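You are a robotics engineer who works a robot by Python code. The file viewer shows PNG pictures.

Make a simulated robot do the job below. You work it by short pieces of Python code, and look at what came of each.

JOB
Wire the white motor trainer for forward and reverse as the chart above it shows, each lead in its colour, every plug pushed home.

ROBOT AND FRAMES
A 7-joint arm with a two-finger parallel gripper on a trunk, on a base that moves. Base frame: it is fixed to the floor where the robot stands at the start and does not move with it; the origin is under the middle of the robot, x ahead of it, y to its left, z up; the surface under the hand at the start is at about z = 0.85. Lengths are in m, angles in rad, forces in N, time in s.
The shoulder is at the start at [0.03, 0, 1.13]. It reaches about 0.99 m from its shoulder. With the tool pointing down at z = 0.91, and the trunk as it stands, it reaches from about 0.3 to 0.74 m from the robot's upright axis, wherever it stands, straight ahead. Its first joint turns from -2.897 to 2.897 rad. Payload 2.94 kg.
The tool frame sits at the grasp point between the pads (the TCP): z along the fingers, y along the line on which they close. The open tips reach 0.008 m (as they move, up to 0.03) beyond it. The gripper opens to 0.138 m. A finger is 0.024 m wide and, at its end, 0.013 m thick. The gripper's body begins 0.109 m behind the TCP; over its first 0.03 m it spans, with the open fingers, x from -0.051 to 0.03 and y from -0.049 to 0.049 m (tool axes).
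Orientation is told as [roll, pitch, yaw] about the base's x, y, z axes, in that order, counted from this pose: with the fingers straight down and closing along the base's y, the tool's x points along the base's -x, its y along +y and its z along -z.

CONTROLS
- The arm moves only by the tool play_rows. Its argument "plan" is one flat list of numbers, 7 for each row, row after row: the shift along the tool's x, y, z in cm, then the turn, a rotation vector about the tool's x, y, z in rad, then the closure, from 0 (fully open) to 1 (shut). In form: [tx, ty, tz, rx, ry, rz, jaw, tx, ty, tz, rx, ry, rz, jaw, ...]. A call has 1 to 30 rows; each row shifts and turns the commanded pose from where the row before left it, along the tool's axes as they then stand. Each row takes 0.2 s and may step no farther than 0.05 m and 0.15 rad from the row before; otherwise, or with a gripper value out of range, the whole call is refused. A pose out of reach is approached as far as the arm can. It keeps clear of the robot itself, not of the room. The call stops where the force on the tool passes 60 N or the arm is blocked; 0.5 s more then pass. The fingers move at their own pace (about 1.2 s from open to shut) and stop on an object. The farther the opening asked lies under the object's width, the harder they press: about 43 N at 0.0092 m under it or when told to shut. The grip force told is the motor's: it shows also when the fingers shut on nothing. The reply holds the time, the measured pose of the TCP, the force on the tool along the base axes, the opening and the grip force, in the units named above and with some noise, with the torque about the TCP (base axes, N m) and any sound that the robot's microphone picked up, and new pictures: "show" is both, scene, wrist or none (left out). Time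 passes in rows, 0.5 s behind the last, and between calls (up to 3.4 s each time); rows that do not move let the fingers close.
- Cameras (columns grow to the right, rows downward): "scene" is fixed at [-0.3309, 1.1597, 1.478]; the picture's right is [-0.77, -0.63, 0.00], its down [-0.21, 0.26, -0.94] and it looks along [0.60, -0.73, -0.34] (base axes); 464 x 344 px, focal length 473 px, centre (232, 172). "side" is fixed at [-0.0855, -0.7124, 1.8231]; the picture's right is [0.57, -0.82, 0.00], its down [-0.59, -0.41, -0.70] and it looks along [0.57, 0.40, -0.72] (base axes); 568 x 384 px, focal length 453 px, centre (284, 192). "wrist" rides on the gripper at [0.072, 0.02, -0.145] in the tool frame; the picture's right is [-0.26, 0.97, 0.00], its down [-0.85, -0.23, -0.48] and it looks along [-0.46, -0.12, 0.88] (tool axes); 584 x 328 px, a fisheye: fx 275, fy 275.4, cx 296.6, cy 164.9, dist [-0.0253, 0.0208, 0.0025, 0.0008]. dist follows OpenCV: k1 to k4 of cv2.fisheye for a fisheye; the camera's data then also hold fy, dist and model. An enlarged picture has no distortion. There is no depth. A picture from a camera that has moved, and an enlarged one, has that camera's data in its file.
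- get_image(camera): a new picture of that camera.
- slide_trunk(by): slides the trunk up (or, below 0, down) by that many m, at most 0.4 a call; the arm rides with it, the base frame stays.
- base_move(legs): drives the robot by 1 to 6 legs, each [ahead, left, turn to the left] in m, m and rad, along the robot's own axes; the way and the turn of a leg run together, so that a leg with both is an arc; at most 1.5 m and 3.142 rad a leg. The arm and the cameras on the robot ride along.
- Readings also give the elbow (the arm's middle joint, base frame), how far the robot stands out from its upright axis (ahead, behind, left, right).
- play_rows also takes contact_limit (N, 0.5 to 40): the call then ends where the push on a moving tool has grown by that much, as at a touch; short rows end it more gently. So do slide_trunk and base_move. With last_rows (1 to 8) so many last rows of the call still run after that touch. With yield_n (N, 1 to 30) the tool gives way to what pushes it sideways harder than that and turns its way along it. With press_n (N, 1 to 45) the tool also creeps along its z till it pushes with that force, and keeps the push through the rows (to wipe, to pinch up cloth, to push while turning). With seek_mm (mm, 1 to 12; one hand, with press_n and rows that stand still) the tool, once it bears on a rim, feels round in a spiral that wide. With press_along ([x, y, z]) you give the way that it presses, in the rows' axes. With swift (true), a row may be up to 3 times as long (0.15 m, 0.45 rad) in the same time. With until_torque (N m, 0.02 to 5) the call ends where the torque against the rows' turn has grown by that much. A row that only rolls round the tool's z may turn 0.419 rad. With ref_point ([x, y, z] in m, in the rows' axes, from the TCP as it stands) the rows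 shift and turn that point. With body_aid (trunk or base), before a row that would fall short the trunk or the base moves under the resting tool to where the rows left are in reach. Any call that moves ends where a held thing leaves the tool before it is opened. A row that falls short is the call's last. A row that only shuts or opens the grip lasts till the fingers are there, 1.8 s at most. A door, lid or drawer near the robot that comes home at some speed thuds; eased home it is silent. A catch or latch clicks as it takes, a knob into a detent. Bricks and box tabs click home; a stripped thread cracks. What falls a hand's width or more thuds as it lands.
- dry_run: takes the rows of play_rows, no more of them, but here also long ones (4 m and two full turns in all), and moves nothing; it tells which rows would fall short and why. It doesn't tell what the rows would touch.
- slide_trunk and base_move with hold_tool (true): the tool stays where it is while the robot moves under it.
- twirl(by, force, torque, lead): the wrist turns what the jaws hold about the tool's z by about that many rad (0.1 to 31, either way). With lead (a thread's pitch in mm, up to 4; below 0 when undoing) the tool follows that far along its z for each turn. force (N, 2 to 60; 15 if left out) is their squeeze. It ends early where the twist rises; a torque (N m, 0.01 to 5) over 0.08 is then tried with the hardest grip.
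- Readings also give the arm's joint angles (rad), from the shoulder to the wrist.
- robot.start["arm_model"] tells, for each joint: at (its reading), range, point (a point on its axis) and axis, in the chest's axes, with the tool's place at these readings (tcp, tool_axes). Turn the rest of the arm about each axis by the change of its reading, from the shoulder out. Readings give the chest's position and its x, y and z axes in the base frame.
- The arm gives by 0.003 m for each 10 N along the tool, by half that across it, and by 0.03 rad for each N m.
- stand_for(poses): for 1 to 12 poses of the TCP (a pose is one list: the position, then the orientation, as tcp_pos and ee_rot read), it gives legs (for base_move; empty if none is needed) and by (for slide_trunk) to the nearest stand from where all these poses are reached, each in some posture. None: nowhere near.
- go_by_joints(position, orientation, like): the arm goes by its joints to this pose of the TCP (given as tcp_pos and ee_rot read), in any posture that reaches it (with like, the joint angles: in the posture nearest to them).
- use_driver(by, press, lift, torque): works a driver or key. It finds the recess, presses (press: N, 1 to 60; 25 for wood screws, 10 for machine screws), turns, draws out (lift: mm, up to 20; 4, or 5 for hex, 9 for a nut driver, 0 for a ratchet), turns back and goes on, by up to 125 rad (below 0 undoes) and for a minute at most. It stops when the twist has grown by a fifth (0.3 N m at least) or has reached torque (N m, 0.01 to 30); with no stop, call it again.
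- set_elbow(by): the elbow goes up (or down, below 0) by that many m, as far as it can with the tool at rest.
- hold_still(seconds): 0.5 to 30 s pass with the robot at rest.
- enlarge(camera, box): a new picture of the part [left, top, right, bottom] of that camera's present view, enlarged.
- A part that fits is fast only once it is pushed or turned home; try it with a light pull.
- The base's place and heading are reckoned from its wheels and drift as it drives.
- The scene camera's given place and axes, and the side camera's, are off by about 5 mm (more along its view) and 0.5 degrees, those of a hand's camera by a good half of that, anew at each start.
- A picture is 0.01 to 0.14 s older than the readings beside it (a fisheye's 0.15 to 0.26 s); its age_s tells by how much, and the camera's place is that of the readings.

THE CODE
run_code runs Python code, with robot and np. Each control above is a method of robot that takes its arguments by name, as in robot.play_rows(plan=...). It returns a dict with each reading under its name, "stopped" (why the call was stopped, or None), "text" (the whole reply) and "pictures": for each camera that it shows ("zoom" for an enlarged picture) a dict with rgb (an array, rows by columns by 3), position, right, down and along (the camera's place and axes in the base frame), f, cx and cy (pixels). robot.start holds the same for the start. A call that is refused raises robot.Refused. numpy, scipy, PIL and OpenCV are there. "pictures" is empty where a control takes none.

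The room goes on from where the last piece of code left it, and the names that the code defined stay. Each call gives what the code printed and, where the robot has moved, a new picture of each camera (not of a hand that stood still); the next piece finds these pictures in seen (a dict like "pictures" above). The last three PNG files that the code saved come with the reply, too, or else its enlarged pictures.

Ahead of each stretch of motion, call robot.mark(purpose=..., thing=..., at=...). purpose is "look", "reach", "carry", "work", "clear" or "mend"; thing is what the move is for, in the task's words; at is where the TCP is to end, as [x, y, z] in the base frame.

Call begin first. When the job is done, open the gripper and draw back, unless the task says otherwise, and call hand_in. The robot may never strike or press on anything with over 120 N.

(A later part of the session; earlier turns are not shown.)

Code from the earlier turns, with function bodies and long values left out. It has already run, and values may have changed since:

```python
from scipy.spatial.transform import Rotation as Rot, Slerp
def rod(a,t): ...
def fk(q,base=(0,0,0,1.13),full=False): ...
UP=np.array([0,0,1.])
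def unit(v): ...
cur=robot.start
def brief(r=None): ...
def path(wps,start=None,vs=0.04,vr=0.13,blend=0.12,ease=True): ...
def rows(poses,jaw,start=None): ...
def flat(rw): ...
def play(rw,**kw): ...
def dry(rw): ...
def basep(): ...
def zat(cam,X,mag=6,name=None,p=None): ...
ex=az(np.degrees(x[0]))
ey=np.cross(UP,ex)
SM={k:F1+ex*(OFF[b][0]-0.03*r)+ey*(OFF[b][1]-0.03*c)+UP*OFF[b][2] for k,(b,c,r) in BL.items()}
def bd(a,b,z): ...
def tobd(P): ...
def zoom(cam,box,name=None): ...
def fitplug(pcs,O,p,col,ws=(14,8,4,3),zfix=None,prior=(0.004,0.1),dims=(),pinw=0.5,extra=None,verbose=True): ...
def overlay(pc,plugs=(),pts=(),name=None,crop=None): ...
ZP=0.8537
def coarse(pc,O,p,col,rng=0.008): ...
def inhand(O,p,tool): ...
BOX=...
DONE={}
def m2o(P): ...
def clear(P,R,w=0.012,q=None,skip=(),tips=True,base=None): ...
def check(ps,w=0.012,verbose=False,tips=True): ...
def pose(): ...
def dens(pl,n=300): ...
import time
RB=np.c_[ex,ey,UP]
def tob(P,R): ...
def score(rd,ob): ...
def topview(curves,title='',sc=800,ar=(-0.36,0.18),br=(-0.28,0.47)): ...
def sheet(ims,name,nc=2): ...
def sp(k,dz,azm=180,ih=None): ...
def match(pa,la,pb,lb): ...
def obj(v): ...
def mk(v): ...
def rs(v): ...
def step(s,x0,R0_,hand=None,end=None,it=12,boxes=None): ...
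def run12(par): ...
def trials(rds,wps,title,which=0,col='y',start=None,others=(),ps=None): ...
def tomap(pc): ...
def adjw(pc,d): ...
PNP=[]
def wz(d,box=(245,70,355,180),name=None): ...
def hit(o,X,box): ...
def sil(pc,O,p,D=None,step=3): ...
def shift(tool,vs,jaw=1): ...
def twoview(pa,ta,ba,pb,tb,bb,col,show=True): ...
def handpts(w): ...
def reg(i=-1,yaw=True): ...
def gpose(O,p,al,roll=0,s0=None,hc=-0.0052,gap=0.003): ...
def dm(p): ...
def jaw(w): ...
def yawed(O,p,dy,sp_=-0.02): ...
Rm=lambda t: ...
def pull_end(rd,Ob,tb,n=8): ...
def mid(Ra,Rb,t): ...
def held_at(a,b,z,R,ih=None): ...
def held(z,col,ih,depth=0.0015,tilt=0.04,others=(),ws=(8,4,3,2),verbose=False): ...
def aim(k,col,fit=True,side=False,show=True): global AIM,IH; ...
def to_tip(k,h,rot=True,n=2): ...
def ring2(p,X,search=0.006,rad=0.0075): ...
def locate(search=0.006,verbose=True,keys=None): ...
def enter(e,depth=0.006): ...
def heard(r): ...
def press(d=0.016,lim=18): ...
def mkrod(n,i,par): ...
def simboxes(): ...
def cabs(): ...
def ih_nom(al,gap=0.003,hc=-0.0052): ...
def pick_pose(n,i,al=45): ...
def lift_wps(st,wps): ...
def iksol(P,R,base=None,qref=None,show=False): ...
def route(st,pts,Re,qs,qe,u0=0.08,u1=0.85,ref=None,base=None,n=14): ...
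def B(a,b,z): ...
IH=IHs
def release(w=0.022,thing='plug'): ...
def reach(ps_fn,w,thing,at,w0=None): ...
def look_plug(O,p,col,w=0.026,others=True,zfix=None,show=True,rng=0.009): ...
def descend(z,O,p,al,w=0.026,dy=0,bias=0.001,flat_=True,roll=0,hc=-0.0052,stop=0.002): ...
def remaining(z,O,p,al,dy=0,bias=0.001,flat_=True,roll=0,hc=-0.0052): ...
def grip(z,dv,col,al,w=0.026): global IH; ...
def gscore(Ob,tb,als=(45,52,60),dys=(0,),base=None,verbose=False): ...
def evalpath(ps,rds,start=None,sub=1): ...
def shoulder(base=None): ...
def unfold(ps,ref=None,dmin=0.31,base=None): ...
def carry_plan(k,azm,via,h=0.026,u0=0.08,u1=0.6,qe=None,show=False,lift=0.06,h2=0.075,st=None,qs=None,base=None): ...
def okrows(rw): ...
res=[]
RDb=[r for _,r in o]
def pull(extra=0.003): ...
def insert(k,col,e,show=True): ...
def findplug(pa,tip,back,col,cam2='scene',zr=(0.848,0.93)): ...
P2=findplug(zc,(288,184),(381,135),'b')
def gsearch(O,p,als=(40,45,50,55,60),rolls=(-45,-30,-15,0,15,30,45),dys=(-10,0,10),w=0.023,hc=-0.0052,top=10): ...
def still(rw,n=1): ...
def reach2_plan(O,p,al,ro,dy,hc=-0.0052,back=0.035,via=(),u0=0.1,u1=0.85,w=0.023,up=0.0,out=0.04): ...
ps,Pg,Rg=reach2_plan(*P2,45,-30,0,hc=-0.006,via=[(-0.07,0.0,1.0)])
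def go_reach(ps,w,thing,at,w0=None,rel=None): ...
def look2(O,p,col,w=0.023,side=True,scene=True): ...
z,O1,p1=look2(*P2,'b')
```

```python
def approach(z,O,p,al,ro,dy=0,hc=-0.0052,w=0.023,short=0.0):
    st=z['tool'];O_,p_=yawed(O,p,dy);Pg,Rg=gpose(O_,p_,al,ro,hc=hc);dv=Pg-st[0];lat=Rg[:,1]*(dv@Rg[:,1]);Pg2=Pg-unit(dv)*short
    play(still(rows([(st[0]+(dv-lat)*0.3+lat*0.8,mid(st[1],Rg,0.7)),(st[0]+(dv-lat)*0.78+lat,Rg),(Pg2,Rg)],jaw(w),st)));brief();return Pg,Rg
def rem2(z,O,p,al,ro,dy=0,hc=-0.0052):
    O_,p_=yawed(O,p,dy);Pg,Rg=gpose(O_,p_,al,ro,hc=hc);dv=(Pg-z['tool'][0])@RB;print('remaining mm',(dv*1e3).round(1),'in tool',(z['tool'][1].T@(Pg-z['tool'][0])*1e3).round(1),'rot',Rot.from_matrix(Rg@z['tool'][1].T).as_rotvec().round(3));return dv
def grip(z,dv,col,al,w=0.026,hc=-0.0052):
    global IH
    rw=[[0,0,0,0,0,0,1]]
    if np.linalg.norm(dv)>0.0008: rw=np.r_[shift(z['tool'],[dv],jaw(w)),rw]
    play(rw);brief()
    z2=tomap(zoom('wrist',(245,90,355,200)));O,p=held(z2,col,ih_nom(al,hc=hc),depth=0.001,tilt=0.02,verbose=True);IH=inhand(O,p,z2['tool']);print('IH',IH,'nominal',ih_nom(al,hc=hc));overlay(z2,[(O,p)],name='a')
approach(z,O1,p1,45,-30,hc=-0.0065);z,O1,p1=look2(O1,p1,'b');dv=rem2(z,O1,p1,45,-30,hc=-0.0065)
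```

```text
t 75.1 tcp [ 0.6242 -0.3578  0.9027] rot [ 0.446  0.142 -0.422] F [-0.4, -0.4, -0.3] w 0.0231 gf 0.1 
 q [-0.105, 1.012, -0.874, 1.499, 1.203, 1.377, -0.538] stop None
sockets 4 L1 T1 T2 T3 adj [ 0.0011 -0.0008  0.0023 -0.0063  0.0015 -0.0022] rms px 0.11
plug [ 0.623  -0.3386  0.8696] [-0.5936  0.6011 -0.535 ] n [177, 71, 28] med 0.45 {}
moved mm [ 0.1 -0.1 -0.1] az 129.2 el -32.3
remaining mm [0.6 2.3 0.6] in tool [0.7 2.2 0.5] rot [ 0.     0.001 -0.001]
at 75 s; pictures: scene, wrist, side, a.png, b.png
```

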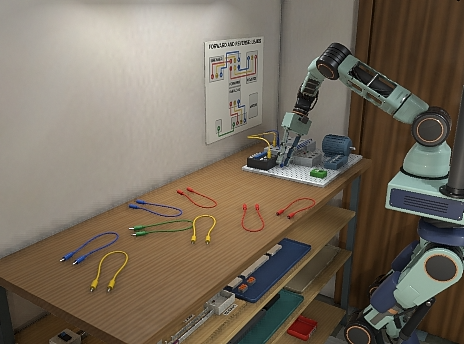

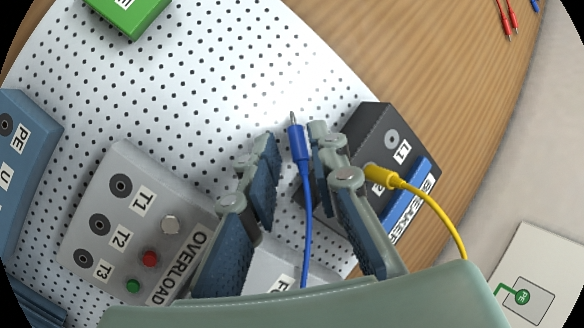

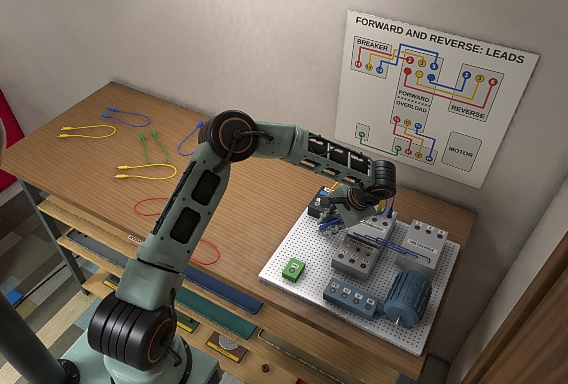

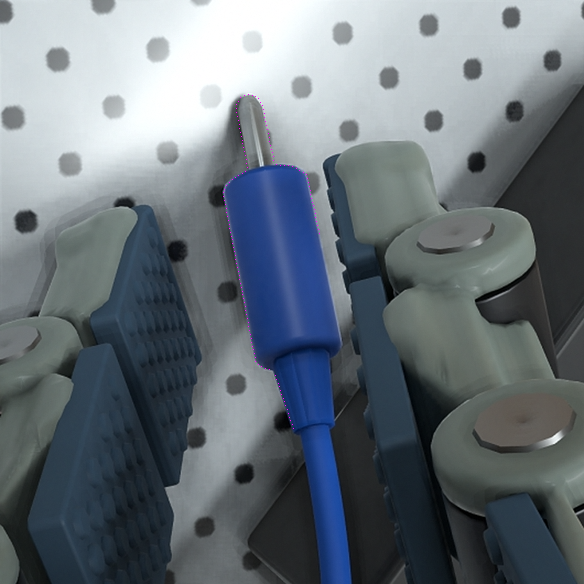

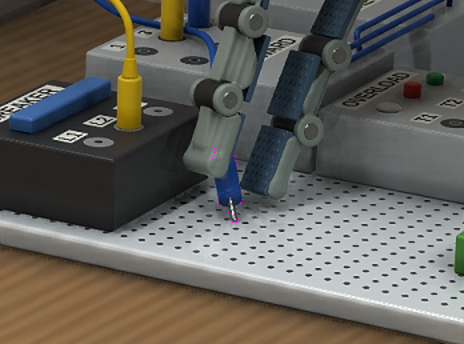

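```python
grip(z,dv*0.8,'b',45,w=0.023,hc=-0.0065)
def reshape(rd,poly,tb):
    """lay the model along a measured line (from the first plug's back to the second's)"""
    rd=rd.copy();from scipy.interpolate import splprep,splev
    tck,_=splprep(np.array(poly,float).T,s=0,k=min(3,len(poly)-1));c=dens(np.array(splev(np.linspace(0,1,300),tck)).T,rd.N+1);T=np.r_[np.diff(c,axis=0),[tb]];T/=np.linalg.norm(T,axis=1)[:,None]
    for i,t in enumerate(T):
        a=rd.R[i][:,0];rd.R[i+1]=Rot.from_rotvec(unit(np.cross(a,t)+1e-12)*np.arccos(np.clip(a@t,-1,1))).as_matrix()@rd.R[i]
    for k in range(12):
        Re=rd.R[-1].copy();Rm_=rd.R[-2];a=Rm_[:,0];Re=Rot.from_rotvec(unit(np.cross(a,tb)+1e-12)*np.arccos(np.clip(a@tb,-1,1))).as_matrix()@Rm_
        rd.step(rd.x0,rd.R[0].copy(),None,end=(c[-1],Re),it=5)
    return rd
Ob=tobd(O1);tb=RB.T@p1
RD2=[reshape(r,[(0,-0.06,0.942),(0.012,-0.055,0.967),(0.042,-0.045,0.97),(0.064,-0.038,0.945),(0.052,-0.037,0.92),(0.02,-0.039,0.909),(0,-0.0385,0.908),(-0.015,-0.025,0.908),(-0.035,0.005,0.908),(-0.06,0.04,0.902),Ob-tb*0.036],tb) for r in RDb]
c=[topview(cabs()+[(r.nodes(),'b',2) for r in RD2],'now')]
for azm,via in ((192,[]),(192,[(-0.075,0.075,1.07)]),(200,[(-0.06,0.085,1.1)])):
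    ps=carry_plan('L3',azm,via,u0=0.15,u1=0.7,lift=0.05,h=0.026);check(ps[1:]+[sp('L3',0,azm)],tips=False);c.append(trials(RD2,None,f'{azm}{via}',which=1,col='b',others=cabs(),ps=ps+[sp('L3',0,azm)])[2])
sheet(c,'b')
```

```text
t 76.0 tcp [ 0.6242 -0.3555  0.9056] rot [ 0.448  0.142 -0.422] F [0.2, 0.5, 0.7] w 0.012 gf 42.5 
 q [-0.108, 1.007, -0.876, 1.501, 1.199, 1.379, -0.534] stop None
plug [ 0.6221 -0.3387  0.8697] [-0.5851  0.6078 -0.5368] n [144] med 0.47 {}
IH (array([ 0.0068, -0.    ,  0.0394]), array([0.7002, 0.0062, 0.7139])) nominal (array([0.0067, 0.    , 0.039 ]), array([0.7071, 0.    , 0.7071]))
rows 13 ik 0.0 q_end [-0.26  0.74 -0.81  2.07  1.98  0.84 -2.16] max dq 0.15 min clear 12 (0.0151, 'plugL2', (-0.014, 0.025, -0.002)) end (0.0151, 'plugL2', (-0.014, 0.025, -0.002))
192[] rows 14
   free [-0.048  0.073  0.901] az 172.0 el -89.0 zmax 1.004
   free [-0.048  0.073  0.901] az 176.0 el -89.0 zmax 0.983
   free [-0.048  0.073  0.901] az 173.0 el -89.0 zmax 0.994
rows 15 ik 0.0001 q_end [-0.25  0.73 -0.78  2.07  1.98  0.82 -2.17] max dq 0.21 min clear 14 (0.0151, 'plugL2', (-0.014, 0.025, -0.002)) end (0.0151, 'plugL2', (-0.014, 0.025, -0.002))
192[(-0.075, 0.075, 1.07)] rows 16
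   free [-0.048  0.073  0.901] az 172.0 el -89.0 zmax 1.004
   free [-0.048  0.073  0.901] az 176.0 el -89.0 zmax 0.983
   free [-0.048  0.073  0.901] az 176.0 el -89.0 zmax 1.001
rows 16 ik 0.0001 q_end [-0.15  0.74 -0.74  2.01  1.85  0.91 -2.21] max dq 0.22 min clear 15 (0.0183, 'plugL2', (-0.014, 0.025, -0.002)) end (0.0183, 'plugL2', (-0.014, 0.025, -0.002))
200[(-0.06, 0.085, 1.1)] rows 17
   free [-0.048  0.073  0.901] az 178.0 el -89.0 zmax 1.006
   free [-0.048  0.073  0.901] az -177.0 el -89.0 zmax 0.984
   free [-0.048  0.073  0.901] az -178.0 el -89.0 zmax 1.001
at 76 s; pictures: scene, wrist, side, a.png, b.png
```

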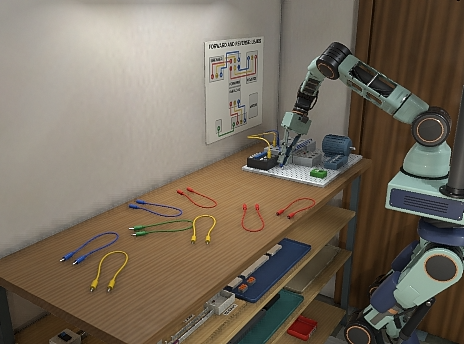

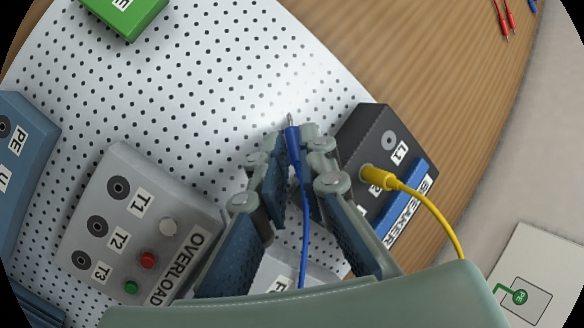

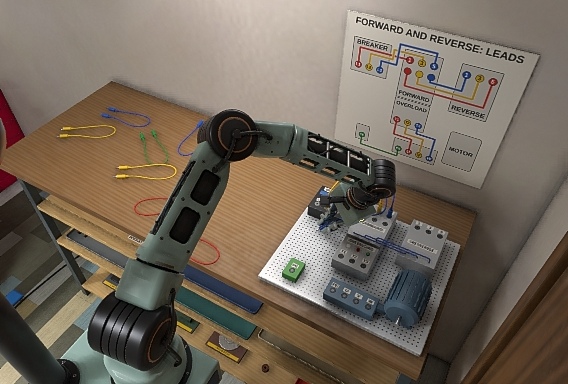

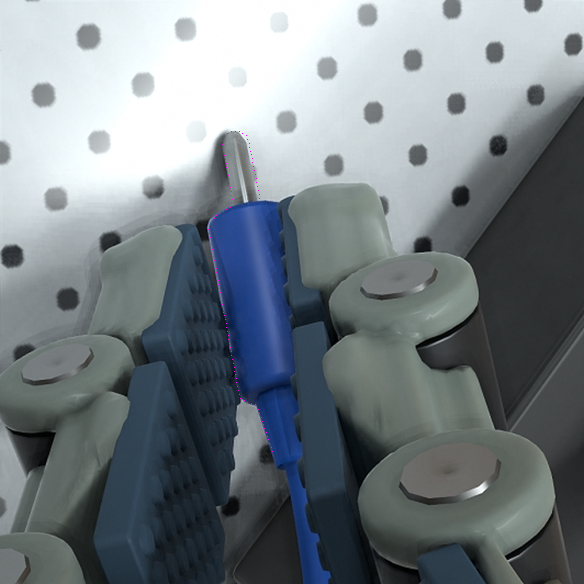

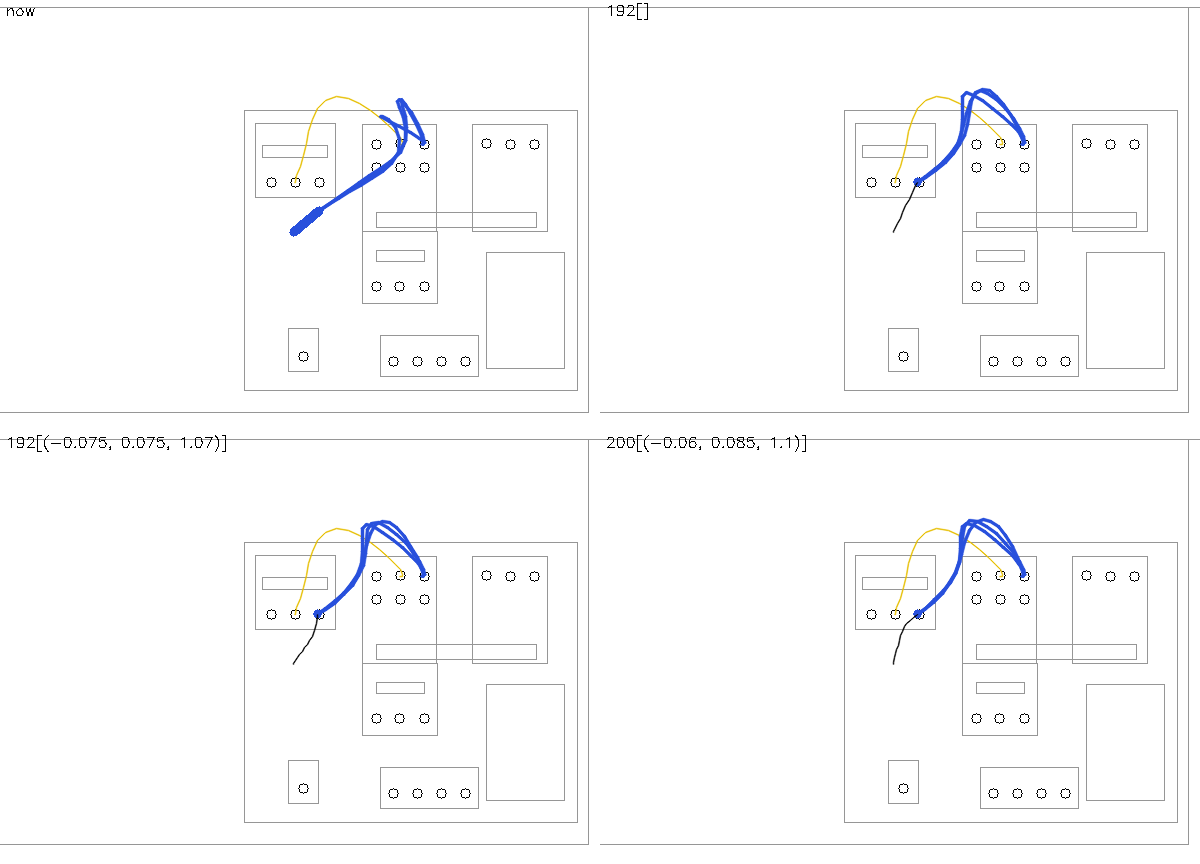

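```python
def go_carry(ps,thing,n=None):
    rw=rows(ps,1);assert okrows(rw)
    r=robot.dry_run(plan=flat(rw[:30]))
    if 'every row' not in r['text']: print(r['text']);return False
    robot.mark(purpose='carry',thing=thing,at=list(map(float,ps[-1][0])))
    play(still(rw) if n is None else rw[:n]);brief();return True
ps=carry_plan('L3',196,[(-0.075,0.078,1.05)],u0=0.15,u1=0.7,lift=0.05,h=0.026)
if go_carry(ps,'blue lead, second plug to L3'): e=aim('L3','b');zoom('scene',[235,115,315,175],'c')
```

```text
t 79.4 tcp [ 0.6613 -0.3587  0.9614] rot [-0.005 -0.77   0.383] F [0.5, -0.1, -0.3] w 0.012 gf 43.0 
 q [-0.244, 0.684, -0.822, 2.025, 1.824, 0.862, -2.087] stop None
sockets 9 L3 L1 G1 F1 G3 G5 R1 R3 R5 adj [ 0.0007 -0.0003 -0.0005  0.0006  0.0002  0.0011] rms px 0.14
plug [ 0.6916 -0.3511  0.9235] [-0.0015  0.0158 -0.9999] n [133, 11] med 0.48 {}
IH (array([ 0.0037, -0.0012,  0.0481]), array([0.6942, 0.0185, 0.7196])) tip-socket mm [12.5  4.3  9.9] axis [ 0.     0.016 -1.   ]
at 79 s; pictures: scene, wrist, side, a.png, b.png, c.png
```

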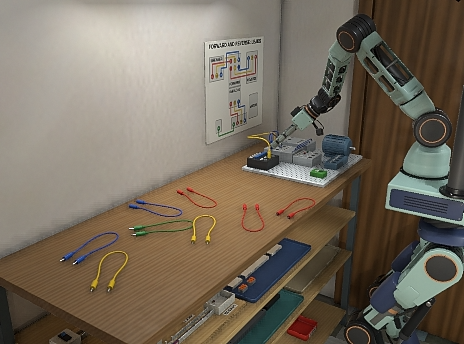

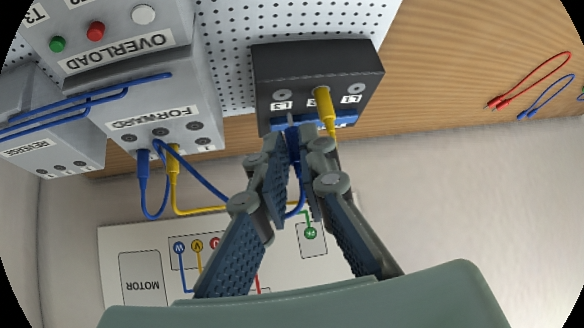

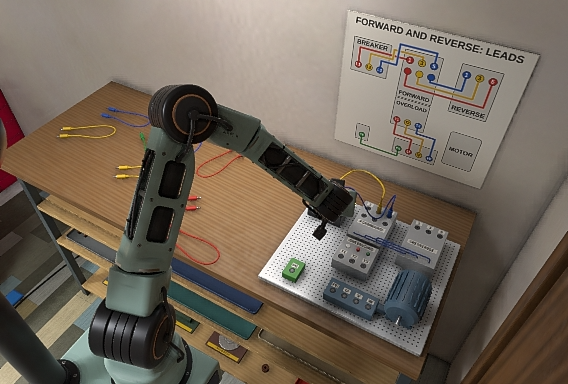

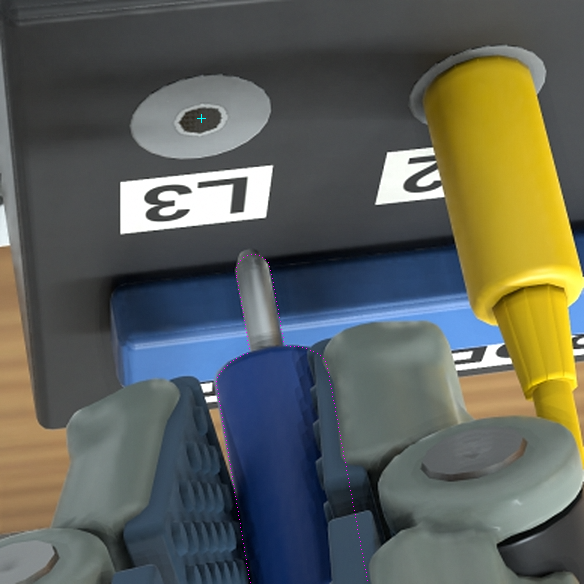

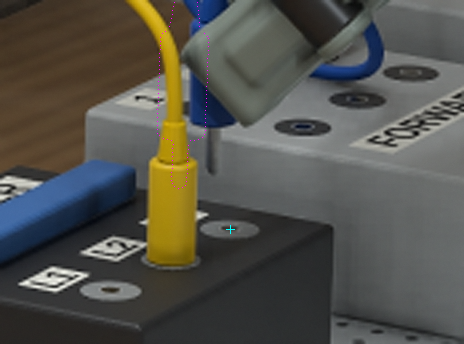

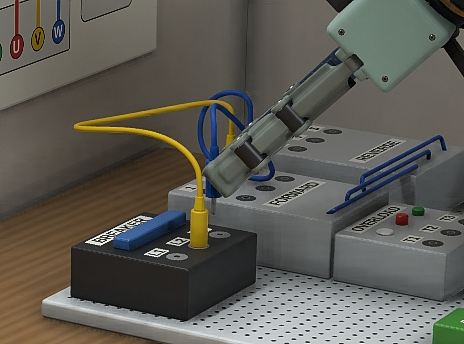

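```python
IH=(np.array([0.0068,0,0.0392]),unit([0.70,0.005,0.714]))
X=SM['F3']+UP*0.03;ca=zat('scene',X,mag=8,name='a');cb=zat('side',X,mag=6,name='b');d=PNP[-1][1];cw=wz(d,(110,110,290,260),'c')
```

```text
at 79 s; pictures: a.png, b.png, c.png
```

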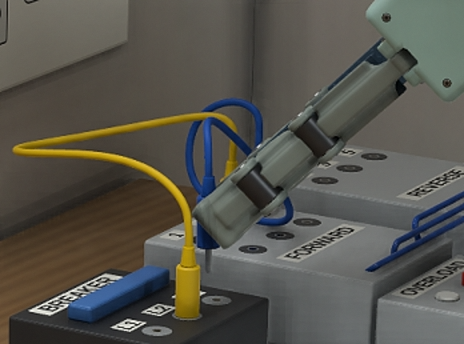

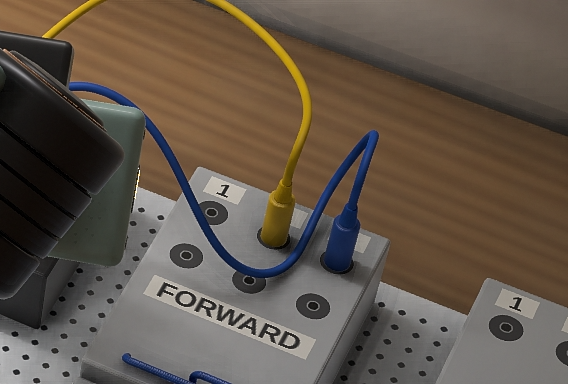

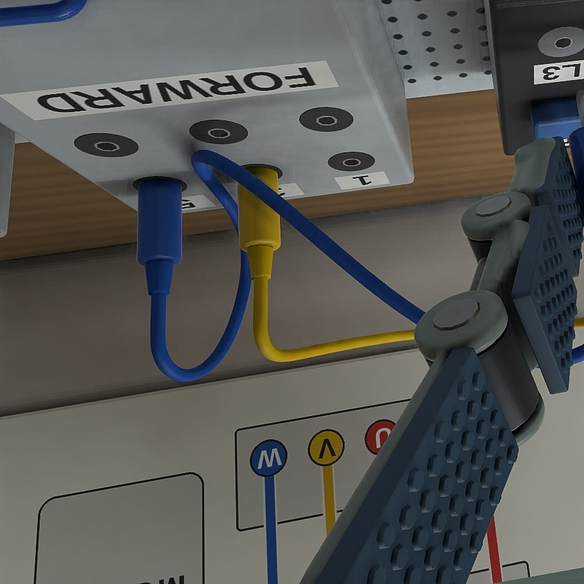

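```python
sl_=[(352,203),(362,175),(372,148),(374,132),(366,136),(347,160),(327,190),(312,228),(297,255),(278,271),(255,273),(235,264),(213,240),(195,205),(178,168),(160,135),(140,110),(115,94),(85,86)]
sc_=[(258,150),(258,135),(256,115),(247,105),(235,101),(218,105),(205,113),(194,128),(189,145),(190,165),(197,183),(212,200),(235,213),(262,221),(278,222),(288,216),(290,203),(280,185),(262,162),(240,140),(228,128),(218,122),(210,123),(208,135),(208,175)]
ob3=match(cb,sl_,ca,sc_);print(ob3.round(3),np.linalg.norm(np.diff(ob3,axis=0),axis=1).sum())
reg(yaw=False);st=pose();Pb,Rb=tob(*st);back=Pb+Rb@(IH[0]-IH[1]*0.036);tb=Rb@IH[1];print(back)
```

```text
[[ 0.001 -0.06   0.944]
 [ 0.003 -0.061  0.96 ]
 [ 0.015 -0.06   0.965]
 [ 0.032 -0.056  0.958]
 [ 0.034 -0.053  0.953]
 [ 0.035 -0.047  0.933]
 [ 0.026 -0.043  0.92 ]
 [ 0.009 -0.044  0.911]
 [-0.007 -0.043  0.908]
 [-0.022 -0.04   0.91 ]
 [-0.033 -0.032  0.916]
 [-0.037 -0.024  0.921]
 [-0.041 -0.013  0.934]
 [-0.038 -0.001  0.948]
 [-0.033  0.01   0.961]
 [-0.029  0.022  0.972]
 [-0.027  0.033  0.98 ]
 [-0.027  0.045  0.983]
 [-0.033  0.057  0.987]] 0.27847606840984945
M2O 0.003 [-0.0004  0.003   0.0018]
[-0.0437  0.0739  0.9637]
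at 79 s; pictures: none, as the robot has not moved
```

```python
poly=np.r_[ob3,[[-0.041,0.069,0.982]],[back]]
def laid(rd,poly,tb,tw,n=10,hand=None):
    rd=rd.copy();from scipy.interpolate import splprep,splev
    tck,_=splprep(np.array(poly,float).T,s=len(poly)*1e-6);c=dens(np.array(splev(np.linspace(0,1,300),tck)).T,rd.N+1);T=np.r_[np.diff(c,axis=0),[tb]];T/=np.linalg.norm(T,axis=1)[:,None]
    for i,t in enumerate(T):
        a=rd.R[i][:,0];rd.R[i+1]=rod(t,np.radians(tw)/(rd.N-1)*(0<i<rd.N))@Rot.from_rotvec(unit(np.cross(a,t)+1e-12)*np.arccos(np.clip(a@t,-1,1))).as_matrix()@rd.R[i]
    Re=rd.R[-1].copy()
    for k in range(n): rd.step(rd.x0,rd.R[0].copy(),hand,end=(np.array(poly[-1]),Re),it=8)
    return rd
def simboxes():
    b=[(x[:4]+(0.5,x[5]) if n!='table' else x[:4]+(0.5,ZP-0.006)) for n,x in BOX.items() if n not in('rwall','btn')]
    for k in DONE:
        c=tobd(SM[k])
        if k!=SKIP: b.append((c[0]-0.005,c[0]+0.005,c[1]-0.005,c[1]+0.005,0.5,c[2]+0.05))
    return np.array(b)
SKIP='F5'
for r in RDb:
    print({k:round(float(v),3) for k,v in r.par.items()},[(tw,round(float(score(laid(r,poly,tb,tw,n=20),ob3)),3)) for tw in range(-270,271,60)])
```

```text
{'Lg': 0.075, 'mp': 0.146, 'gj': 0.888, 'f': 1.0, 'mu': 0.549, 'my': 0.0, 'tau': 0.3, 'k0': 30.0} [(-270, 0.043), (-210, 0.042), (-150, 0.041), (-90, 0.039), (-30, 0.033), (30, 0.03), (90, 0.03), (150, 0.032), (210, 0.033), (270, 0.04)]
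{'Lg': 0.065, 'mp': 0.141, 'gj': 1.174, 'f': 0.6, 'mu': 0.325, 'my': 0.0, 'tau': 1.0, 'k0': 30.0} [(-270, 0.042), (-210, 0.042), (-150, 0.038), (-90, 0.032), (-30, 0.022), (30, 0.026), (90, 0.021), (150, 0.014), (210, 0.014), (270, 0.02)]
{'Lg': 0.072, 'mp': 0.321, 'gj': 1.188, 'f': 1.0, 'mu': 0.364, 'my': 0.005, 'tau': 0.0, 'k0': 30.0} [(-270, 0.042), (-210, 0.039), (-150, 0.035), (-90, 0.03), (-30, 0.026), (30, 0.024), (90, 0.023), (150, 0.013), (210, 0.014), (270, 0.015)]
at 79 s; pictures: none, as the robot has not moved
```

```python
psB=res[0][2];GB=fk(np.array([-0.344,0.709,-0.014,2.039,2.546,0.433,0.321]),basep());base_rod=RDb[0]
M2O_B=(0.003,np.array([-0.0005,0.0023,-0.0001]))
def allfit(par):
    global DONE,SKIP
    Ds=DONE;DONE={};s1,s2,rd=run12(par);DONE=Ds
    r=base_rod.copy();r.par=par;s3=min((score(laid(r,poly,tb,tw,n=12),ob3),tw) for tw in (60,180))
    return s1,s2,s3[0],s3[1]
FIT=[];t=time.time();rng=np.random.default_rng(1)
while time.time()-t<85:
    par=dict(Lg=rng.uniform(0.04,0.08),mp=rng.uniform(0.1,0.4),gj=rng.uniform(0.5,1.3),f=rng.choice([0,0,0.5,1.0]),mu=rng.uniform(0.15,0.6),my=rng.uniform(0.002,0.012),tau=rng.choice([0,0.2,0.6]),k0=30)
    FIT.append((allfit(par),par))
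FIT.sort(key=lambda x:0.3*x[0][0]+x[0][1]+x[0][2]);print(len(FIT))
for s,par in FIT[:12]: print(np.round(s,4),{k:round(float(v),3) for k,v in par.items()})
```

```text
59
[  0.0556   0.0114   0.0049 180.    ] {'Lg': 0.067, 'mp': 0.308, 'gj': 0.631, 'f': 1.0, 'mu': 0.18, 'my': 0.012, 'tau': 0.0, 'k0': 30.0}
[  0.0562   0.009    0.0099 180.    ] {'Lg': 0.066, 'mp': 0.384, 'gj': 0.78, 'f': 1.0, 'mu': 0.179, 'my': 0.004, 'tau': 0.6, 'k0': 30.0}
[  0.0771   0.0148   0.0052 180.    ] {'Lg': 0.065, 'mp': 0.175, 'gj': 0.819, 'f': 1.0, 'mu': 0.442, 'my': 0.008, 'tau': 0.6, 'k0': 30.0}
[  0.076    0.0153   0.0052 180.    ] {'Lg': 0.06, 'mp': 0.385, 'gj': 0.615, 'f': 1.0, 'mu': 0.29, 'my': 0.006, 'tau': 0.6, 'k0': 30.0}
[  0.0641   0.0162   0.008  180.    ] {'Lg': 0.068, 'mp': 0.154, 'gj': 0.817, 'f': 0.5, 'mu': 0.268, 'my': 0.006, 'tau': 0.0, 'k0': 30.0}
[ 0.0799  0.014   0.007  60.    ] {'Lg': 0.06, 'mp': 0.336, 'gj': 0.736, 'f': 1.0, 'mu': 0.387, 'my': 0.003, 'tau': 0.6, 'k0': 30.0}
[  0.0798   0.0184   0.0046 180.    ] {'Lg': 0.065, 'mp': 0.308, 'gj': 0.917, 'f': 0.5, 'mu': 0.328, 'my': 0.011, 'tau': 0.0, 'k0': 30.0}
[ 0.0754  0.0191  0.0064 60.    ] {'Lg': 0.052, 'mp': 0.129, 'gj': 1.093, 'f': 0.5, 'mu': 0.423, 'my': 0.002, 'tau': 0.2, 'k0': 30.0}
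[  0.0764   0.0233   0.0023 180.    ] {'Lg': 0.049, 'mp': 0.292, 'gj': 1.144, 'f': 1.0, 'mu': 0.218, 'my': 0.007, 'tau': 0.6, 'k0': 30.0}
[ 0.0703  0.0204  0.0074 60.    ] {'Lg': 0.055, 'mp': 0.118, 'gj': 1.012, 'f': 0.0, 'mu': 0.181, 'my': 0.003, 'tau': 0.0, 'k0': 30.0}
[  0.0547   0.0242   0.0085 180.    ] {'Lg': 0.078, 'mp': 0.317, 'gj': 0.933, 'f': 1.0, 'mu': 0.222, 'my': 0.012, 'tau': 0.0, 'k0': 30.0}
[  0.0837   0.0194   0.0047 180.    ] {'Lg': 0.064, 'mp': 0.178, 'gj': 1.172, 'f': 0.5, 'mu': 0.38, 'my': 0.01, 'tau': 0.2, 'k0': 30.0}
at 79 s; pictures: none, as the robot has not moved
```

```python
ENS=[FIT[i][1] for i in (0,1,2,3)]
def withpar(rd,par): r=rd.copy();r.par=par;return r
RD2=[laid(withpar(base_rod,p),poly,tb,180,n=12) for p in ENS]
def blocking(rd,keys):
    c=dens(rd.nodes(),120);o={}
    for k in keys:
        s=tobd(SM[k]);m=c[:,2]<s[2]+0.075
        o[k]=int(1e3*np.linalg.norm(c[m,:2]-s[:2],axis=1).min())
    return o
c=[]
for azm,via in ((196,[(-0.03,0.07,1.17)]),(196,[(0.02,0.05,1.14),(0.03,0.08,1.03)]),(215,[(0.02,0.05,1.14),(0.03,0.08,1.03)]),(196,[(0.05,0.06,1.1),(0.05,0.1,1.03)]),(196,[(-0.02,0.15,1.10),(0.02,0.13,1.05)]),(230,[(-0.02,0.1,1.13)])):
    ps=carry_plan('L3',azm,via,u0=0.05,u1=0.6,lift=0.04,h=0.026,h2=0.09);check(ps+[sp('L3',0,azm)],tips=False);t_=trials(RD2,None,f'{azm}{via}',which=1,col='b',others=cabs(),ps=ps+[sp('L3',0,azm)]);c.append(t_[2])
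    print([blocking(r,['F1','G1','G3']) for r in t_[0]])
sheet(c,'a')
```

```text
rows 15 ik 0.0 q_end [-0.19  0.73 -0.76  2.04  1.91  0.86 -2.19] max dq 0.14 min clear 14 (0.0165, 'plugL2', (-0.014, 0.025, -0.002)) end (0.0165, 'plugL2', (-0.014, 0.025, -0.002))
196[(-0.03, 0.07, 1.17)] rows 15
   free [-0.048  0.071  0.9  ] az 90.0 el -89.0 zmax 1.065
   free [-0.048  0.072  0.9  ] az 63.0 el -89.0 zmax 1.017
   free [-0.048  0.071  0.9  ] az 81.0 el -89.0 zmax 1.059
   free [-0.048  0.071  0.9  ] az 85.0 el -89.0 zmax 1.062
[{'F1': 56, 'G1': 65, 'G3': 41}, {'F1': 51, 'G1': 32, 'G3': 32}, {'F1': 56, 'G1': 64, 'G3': 41}, {'F1': 56, 'G1': 65, 'G3': 41}]
rows 15 ik 0.0 q_end [-0.19  0.73 -0.76  2.04  1.91  0.87 -2.19] max dq 0.14 min clear 14 (0.0165, 'plugL2', (-0.014, 0.025, -0.002)) end (0.0165, 'plugL2', (-0.014, 0.025, -0.002))
196[(0.02, 0.05, 1.14), (0.03, 0.08, 1.03)] rows 15
   free [-0.048  0.071  0.9  ] az 76.0 el -90.0 zmax 1.05
   free [-0.048  0.072  0.9  ] az 64.0 el -89.0 zmax 1.0
   free [-0.048  0.071  0.9  ] az 70.0 el -89.0 zmax 1.042
   free [-0.048  0.071  0.9  ] az 73.0 el -90.0 zmax 1.044
[{'F1': 58, 'G1': 65, 'G3': 41}, {'F1': 35, 'G1': 8, 'G3': 23}, {'F1': 58, 'G1': 65, 'G3': 41}, {'F1': 58, 'G1': 65, 'G3': 41}]
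rows 15 ik 0.0 q_end [-0.02  0.81 -0.72  1.84  1.64  1.11 -2.25] max dq 0.14 min clear 14 (0.0237, 'fwd', (0.014, -0.025, -0.002)) end (0.0237, 'fwd', (0.014, -0.025, -0.002))
215[(0.02, 0.05, 1.14), (0.03, 0.08, 1.03)] rows 15
   free [-0.048  0.071  0.9  ] az 113.0 el -89.0 zmax 1.049
   free [-0.048  0.072  0.9  ] az 84.0 el -89.0 zmax 1.009
   free [-0.048  0.071  0.9  ] az 105.0 el -89.0 zmax 1.045
   free [-0.048  0.071  0.9  ] az 113.0 el -90.0 zmax 1.046
[{'F1': 58, 'G1': 65, 'G3': 41}, {'F1': 35, 'G1': 6, 'G3': 27}, {'F1': 58, 'G1': 65, 'G3': 41}, {'F1': 58, 'G1': 65, 'G3': 41}]
rows 14 ik 0.0 q_end [-0.2   0.73 -0.77  2.04  1.91  0.87 -2.19] max dq 0.15 min clear 13 (0.0165, 'plugL2', (-0.014, 0.025, -0.002)) end (0.0165, 'plugL2', (-0.014, 0.025, -0.002))
196[(0.05, 0.06, 1.1), (0.05, 0.1, 1.03)] rows 14
   free [-0.048  0.071  0.9  ] az 51.0 el -90.0 zmax 1.029
   free [-0.048  0.072  0.9  ] az 65.0 el -89.0 zmax 0.99
   free [-0.048  0.072  0.9  ] az 66.0 el -89.0 zmax 0.983
   free [-0.048  0.072  0.9  ] az 69.0 el -89.0 zmax 0.977
[{'F1': 37, 'G1': 64, 'G3': 41}, {'F1': 14, 'G1': 2, 'G3': 28}, {'F1': 22, 'G1': 18, 'G3': 8}, {'F1': 23, 'G1': 12, 'G3': 12}]
rows 13 ik 0.0 q_end [-0.19  0.73 -0.76  2.04  1.91  0.87 -2.19] max dq 0.16 min clear 12 (0.0165, 'plugL2', (-0.014, 0.025, -0.002)) end (0.0165, 'plugL2', (-0.014, 0.025, -0.002))
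196[(-0.02, 0.15, 1.1), (0.02, 0.13, 1.05)] rows 13
   free [-0.048  0.071  0.9  ] az 84.0 el -89.0 zmax 1.059
   free [-0.048  0.072  0.9  ] az 64.0 el -89.0 zmax 1.009
   free [-0.048  0.071  0.9  ] az 77.0 el -89.0 zmax 1.051
   free [-0.048  0.071  0.9  ] az 80.0 el -89.0 zmax 1.053
[{'F1': 56, 'G1': 65, 'G3': 41}, {'F1': 42, 'G1': 13, 'G3': 24}, {'F1': 57, 'G1': 65, 'G3': 41}, {'F1': 56, 'G1': 65, 'G3': 41}]
rows 13 ik 0.0 q_end [ 0.07  0.91 -0.71  1.63  1.48  1.3  -2.29] max dq 0.14 min clear 12 (0.0225, 'fwd', (0.014, -0.025, -0.002)) end (0.0225, 'fwd', (0.014, -0.025, -0.002))
230[(-0.02, 0.1, 1.13)] rows 13
   free [-0.048  0.071  0.9  ] az 131.0 el -89.0 zmax 1.057
   free [-0.048  0.072  0.9  ] az 103.0 el -89.0 zmax 1.03
   free [-0.048  0.071  0.9  ] az 125.0 el -89.0 zmax 1.052
   free [-0.048  0.071  0.9  ] az 133.0 el -89.0 zmax 1.055
[{'F1': 55, 'G1': 65, 'G3': 41}, {'F1': 54, 'G1': 64, 'G3': 41}, {'F1': 57, 'G1': 65, 'G3': 41}, {'F1': 55, 'G1': 65, 'G3': 41}]
at 79 s; pictures: a.png
```

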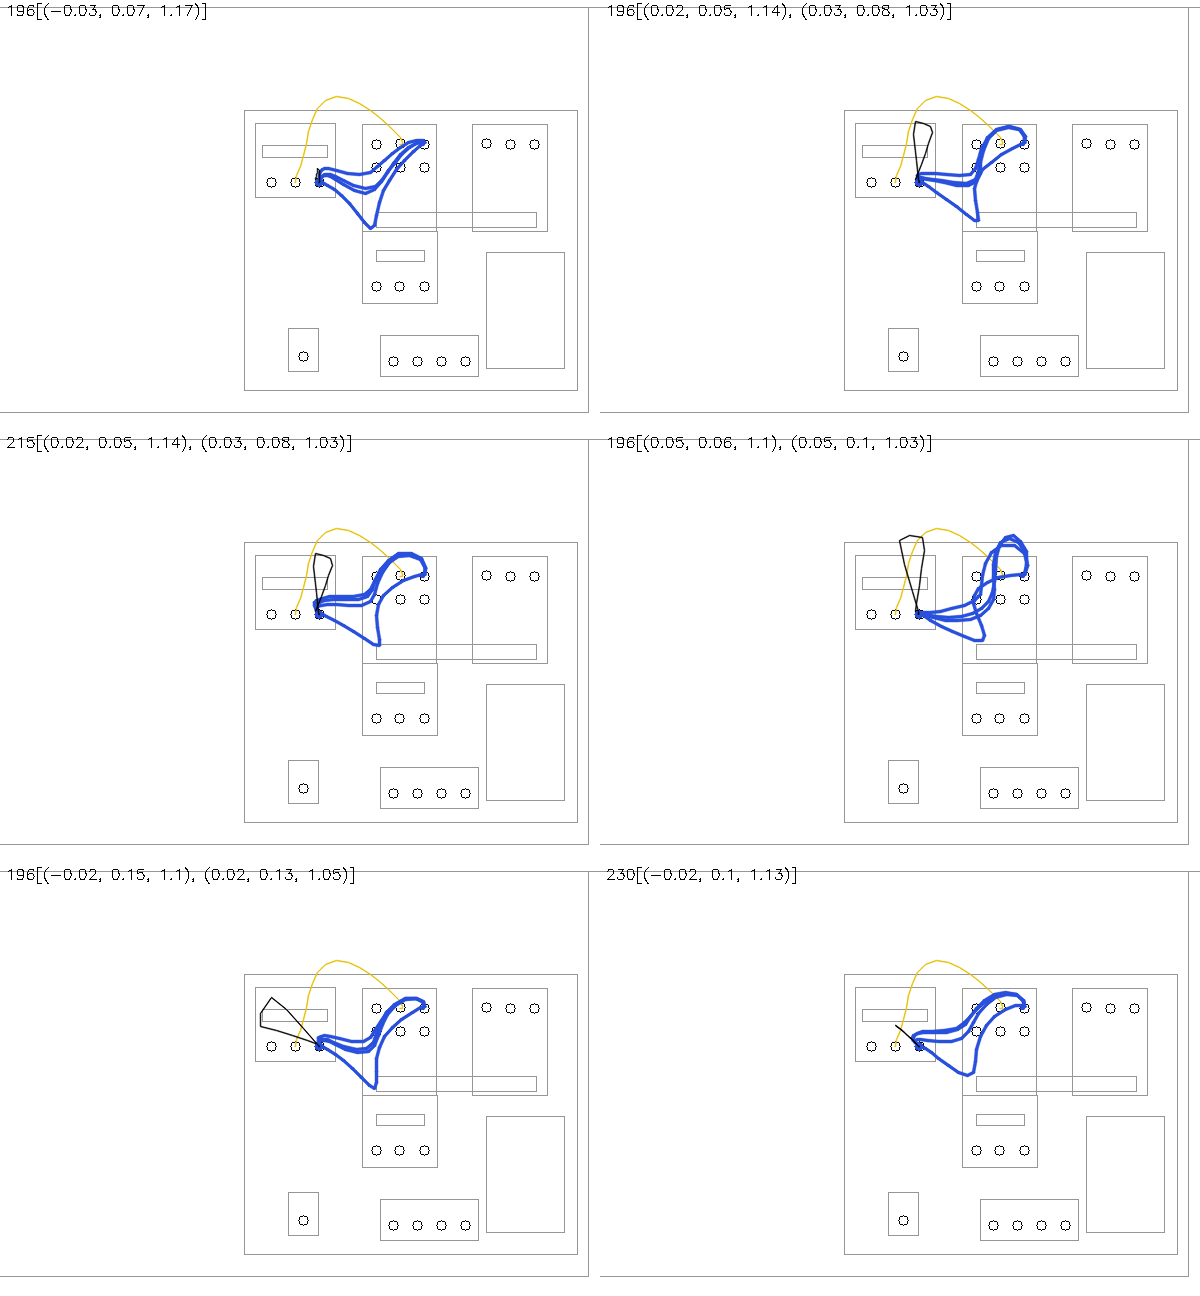

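```python
c=[];RD3=RD2[:3]+[laid(withpar(base_rod,ENS[1]),poly,tb,90,n=12)]
for azm,via in ((250,[(-0.03,0.1,1.13)]),(250,[(-0.1,0.1,1.12),(-0.12,0.1,1.02)]),(235,[(-0.1,0.13,1.1),(-0.13,0.11,1.0)]),(265,[(-0.06,0.12,1.11)]),(250,[(-0.03,0.18,1.07),(-0.06,0.15,1.04)]),(265,[(-0.1,0.13,1.1),(-0.13,0.11,1.0)])):
    ps=carry_plan('L3',azm,via,u0=0.05,u1=0.5,lift=0.04,h=0.026,h2=0.06);check(ps+[sp('L3',0,azm)],tips=True);t_=trials(RD3,None,f'{azm}{via}',which=1,col='b',others=cabs(),ps=ps+[sp('L3',0,azm)]);c.append(t_[2])
sheet(c,'a')
```

```text
rows 16 ik 0.0001 q_end [ 0.17  1.06 -0.69  1.28  1.33  1.54 -2.34] max dq 0.2 min clear 15 (0.0032, 'brk', (0.012, 0.006, 0.03)) end (0.0032, 'brk', (0.012, 0.006, 0.03))
250[(-0.03, 0.1, 1.13)] rows 16
   free [-0.048  0.071  0.9  ] az 147.0 el -89.0 zmax 1.053
   free [-0.048  0.071  0.9  ] az 115.0 el -89.0 zmax 1.038
   free [-0.048  0.071  0.9  ] az 141.0 el -89.0 zmax 1.046
   free [-0.049  0.072  0.9  ] az 129.0 el -88.0 zmax 0.986
rows 16 ik 0.0 q_end [ 0.17  1.06 -0.69  1.28  1.32  1.54 -2.34] max dq 0.14 min clear 15 (0.0032, 'brk', (0.012, 0.006, 0.03)) end (0.0032, 'brk', (0.012, 0.006, 0.03))
250[(-0.1, 0.1, 1.12), (-0.12, 0.1, 1.02)] rows 16
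   free [-0.048  0.071  0.9  ] az 148.0 el -89.0 zmax 1.06
   free [-0.048  0.071  0.9  ] az 125.0 el -89.0 zmax 1.034
   free [-0.048  0.071  0.9  ] az 144.0 el -89.0 zmax 1.055
   free [-0.048  0.072  0.9  ] az 116.0 el -89.0 zmax 0.995
rows 14 ik 0.0 q_end [ 0.1   0.94 -0.7   1.55  1.43  1.36 -2.3 ] max dq 0.17 min clear 13 (0.0032, 'brk', (0.012, 0.006, 0.03)) end (0.0032, 'brk', (0.012, 0.006, 0.03))
235[(-0.1, 0.13, 1.1), (-0.13, 0.11, 1.0)] rows 14
   free [-0.048  0.071  0.9  ] az 135.0 el -89.0 zmax 1.06
   free [-0.048  0.072  0.9  ] az 99.0 el -89.0 zmax 1.033
   free [-0.048  0.071  0.9  ] az 131.0 el -89.0 zmax 1.058
   free [-0.048  0.072  0.9  ] az 125.0 el -89.0 zmax 1.012
rows 17 ik 0.0001 q_end [ 0.25  1.2  -0.68  0.94  1.25  1.73 -2.36] max dq 0.2 min clear 16 (0.0032, 'brk', (0.012, 0.006, 0.03)) end (0.0032, 'brk', (0.012, 0.006, 0.03))
265[(-0.06, 0.12, 1.11)] rows 17
   free [-0.048  0.071  0.9  ] az 167.0 el -89.0 zmax 1.053
   free [-0.048  0.071  0.9  ] az 138.0 el -89.0 zmax 1.032
   free [-0.048  0.071  0.9  ] az 164.0 el -89.0 zmax 1.048
   free [-0.049  0.072  0.9  ] az 144.0 el -88.0 zmax 0.985
rows 15 ik 0.0 q_end [ 0.17  1.06 -0.69  1.28  1.33  1.54 -2.34] max dq 0.16 min clear 14 (0.0032, 'brk', (0.012, 0.006, 0.03)) end (0.0032, 'brk', (0.012, 0.006, 0.03))
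250[(-0.03, 0.18, 1.07), (-0.06, 0.15, 1.04)] rows 15
   free [-0.048  0.071  0.9  ] az 133.0 el -89.0 zmax 1.047
   free [-0.048  0.071  0.9  ] az 115.0 el -89.0 zmax 1.037
   free [-0.048  0.071  0.9  ] az 131.0 el -89.0 zmax 1.045
   free [-0.049  0.072  0.9  ] az 125.0 el -88.0 zmax 0.98
rows 18 ik 0.0001 q_end [ 0.25  1.2  -0.67  0.94  1.24  1.72 -2.36] max dq 0.2 min clear 17 (0.0032, 'brk', (0.012, 0.006, 0.03)) end (0.0032, 'brk', (0.012, 0.006, 0.03))
265[(-0.1, 0.13, 1.1), (-0.13, 0.11, 1.0)] rows 18
   free [-0.048  0.071  0.9  ] az 159.0 el -89.0 zmax 1.059
   free [-0.048  0.071  0.9  ] az 146.0 el -89.0 zmax 1.036
   free [-0.048  0.071  0.9  ] az 159.0 el -89.0 zmax 1.055
   free [-0.049  0.072  0.9  ] az 148.0 el -89.0 zmax 0.985
at 79 s; pictures: a.png
```

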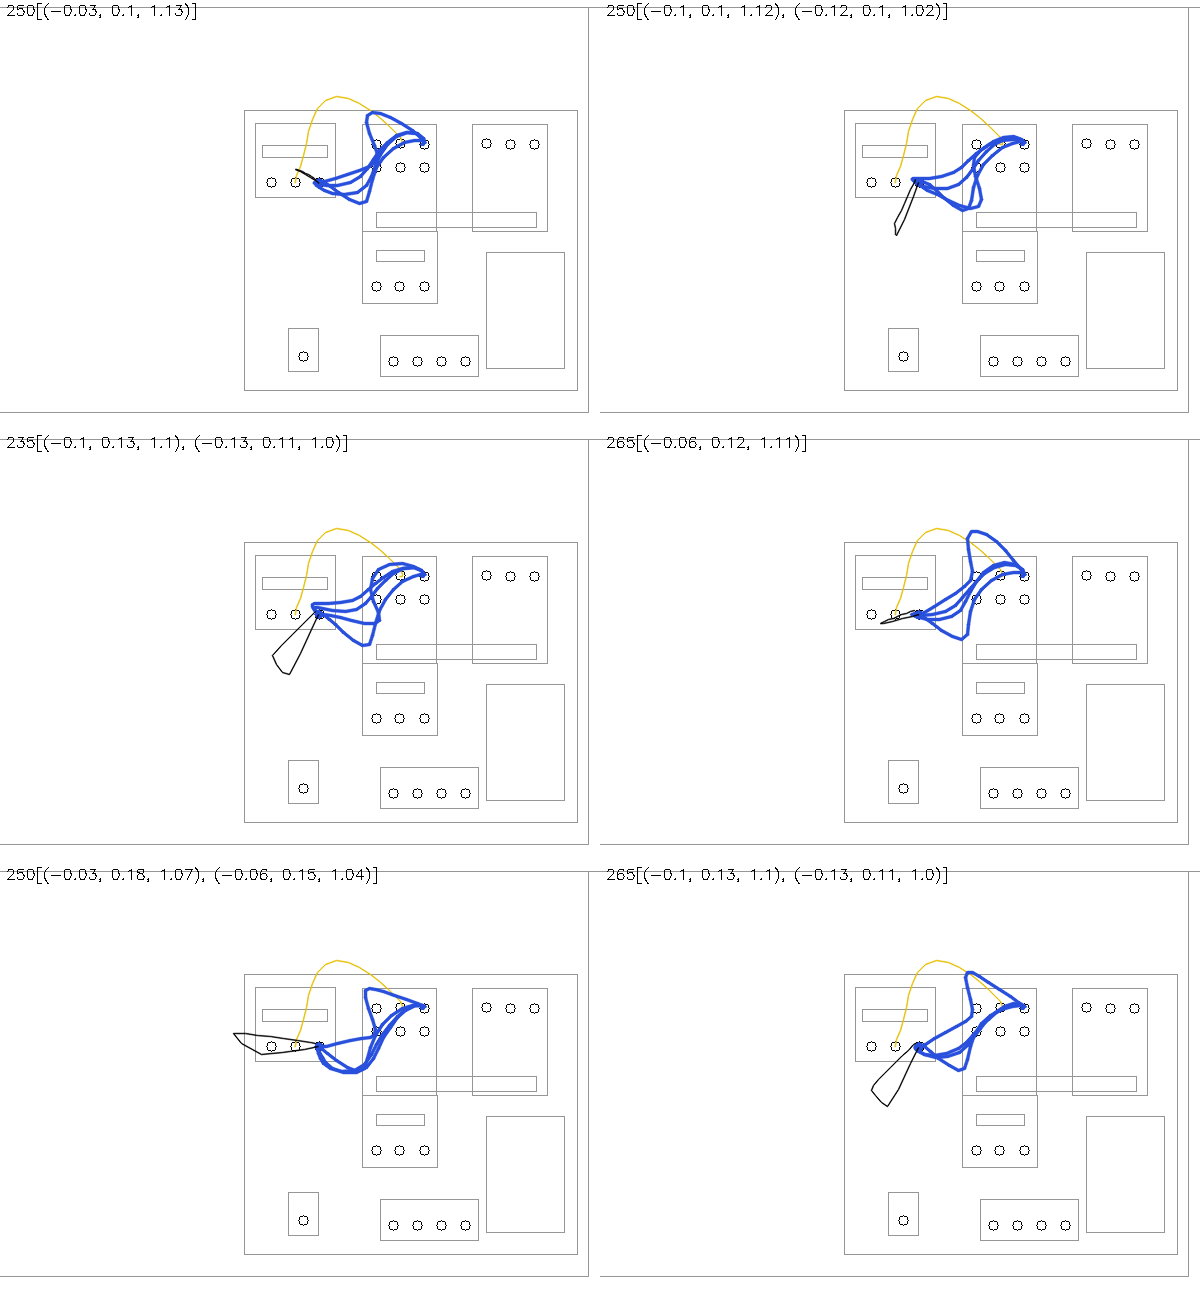

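```python
ps=carry_plan('L3',238,[(-0.035,0.1,1.15)],u0=0.05,u1=0.5,lift=0.04,h=0.026,h2=0.07);check(ps)
n1=int(np.argmax([P[2] for P,R in ps]))+1;rw=rows(ps,1);r=dry(rw)
robot.mark(purpose='mend',thing='blue lead, curl over the FORWARD sockets',at=list(map(float,ps[-1][0])))
play(rw[:n1]);brief();X=bd(-0.02,0.03,1.04);ca=zat('scene',X,mag=4,name='a');cb=zat('side',X,mag=3,name='b')
```

```text
rows 13 ik 0.0 q_end [ 0.11  0.92 -0.71  1.5   1.37  1.41 -2.27] max dq 0.18 min clear 12 (0.0139, 'plugL2', (-0.012, 0.019, 0.03)) end (0.0139, 'plugL2', (-0.012, 0.019, 0.03))
every row is in reach
t 81.3 tcp [ 0.6765 -0.3477  1.1681] rot [-0.004 -0.771  1.108] F [0.0, -0.1, -0.7] w 0.012 gf 43.0 
 q [0.023, 0.668, -0.82, 1.29, 1.225, 1.593, -1.873] stop None
at 81 s; pictures: scene, wrist, side, a.png, b.png
```

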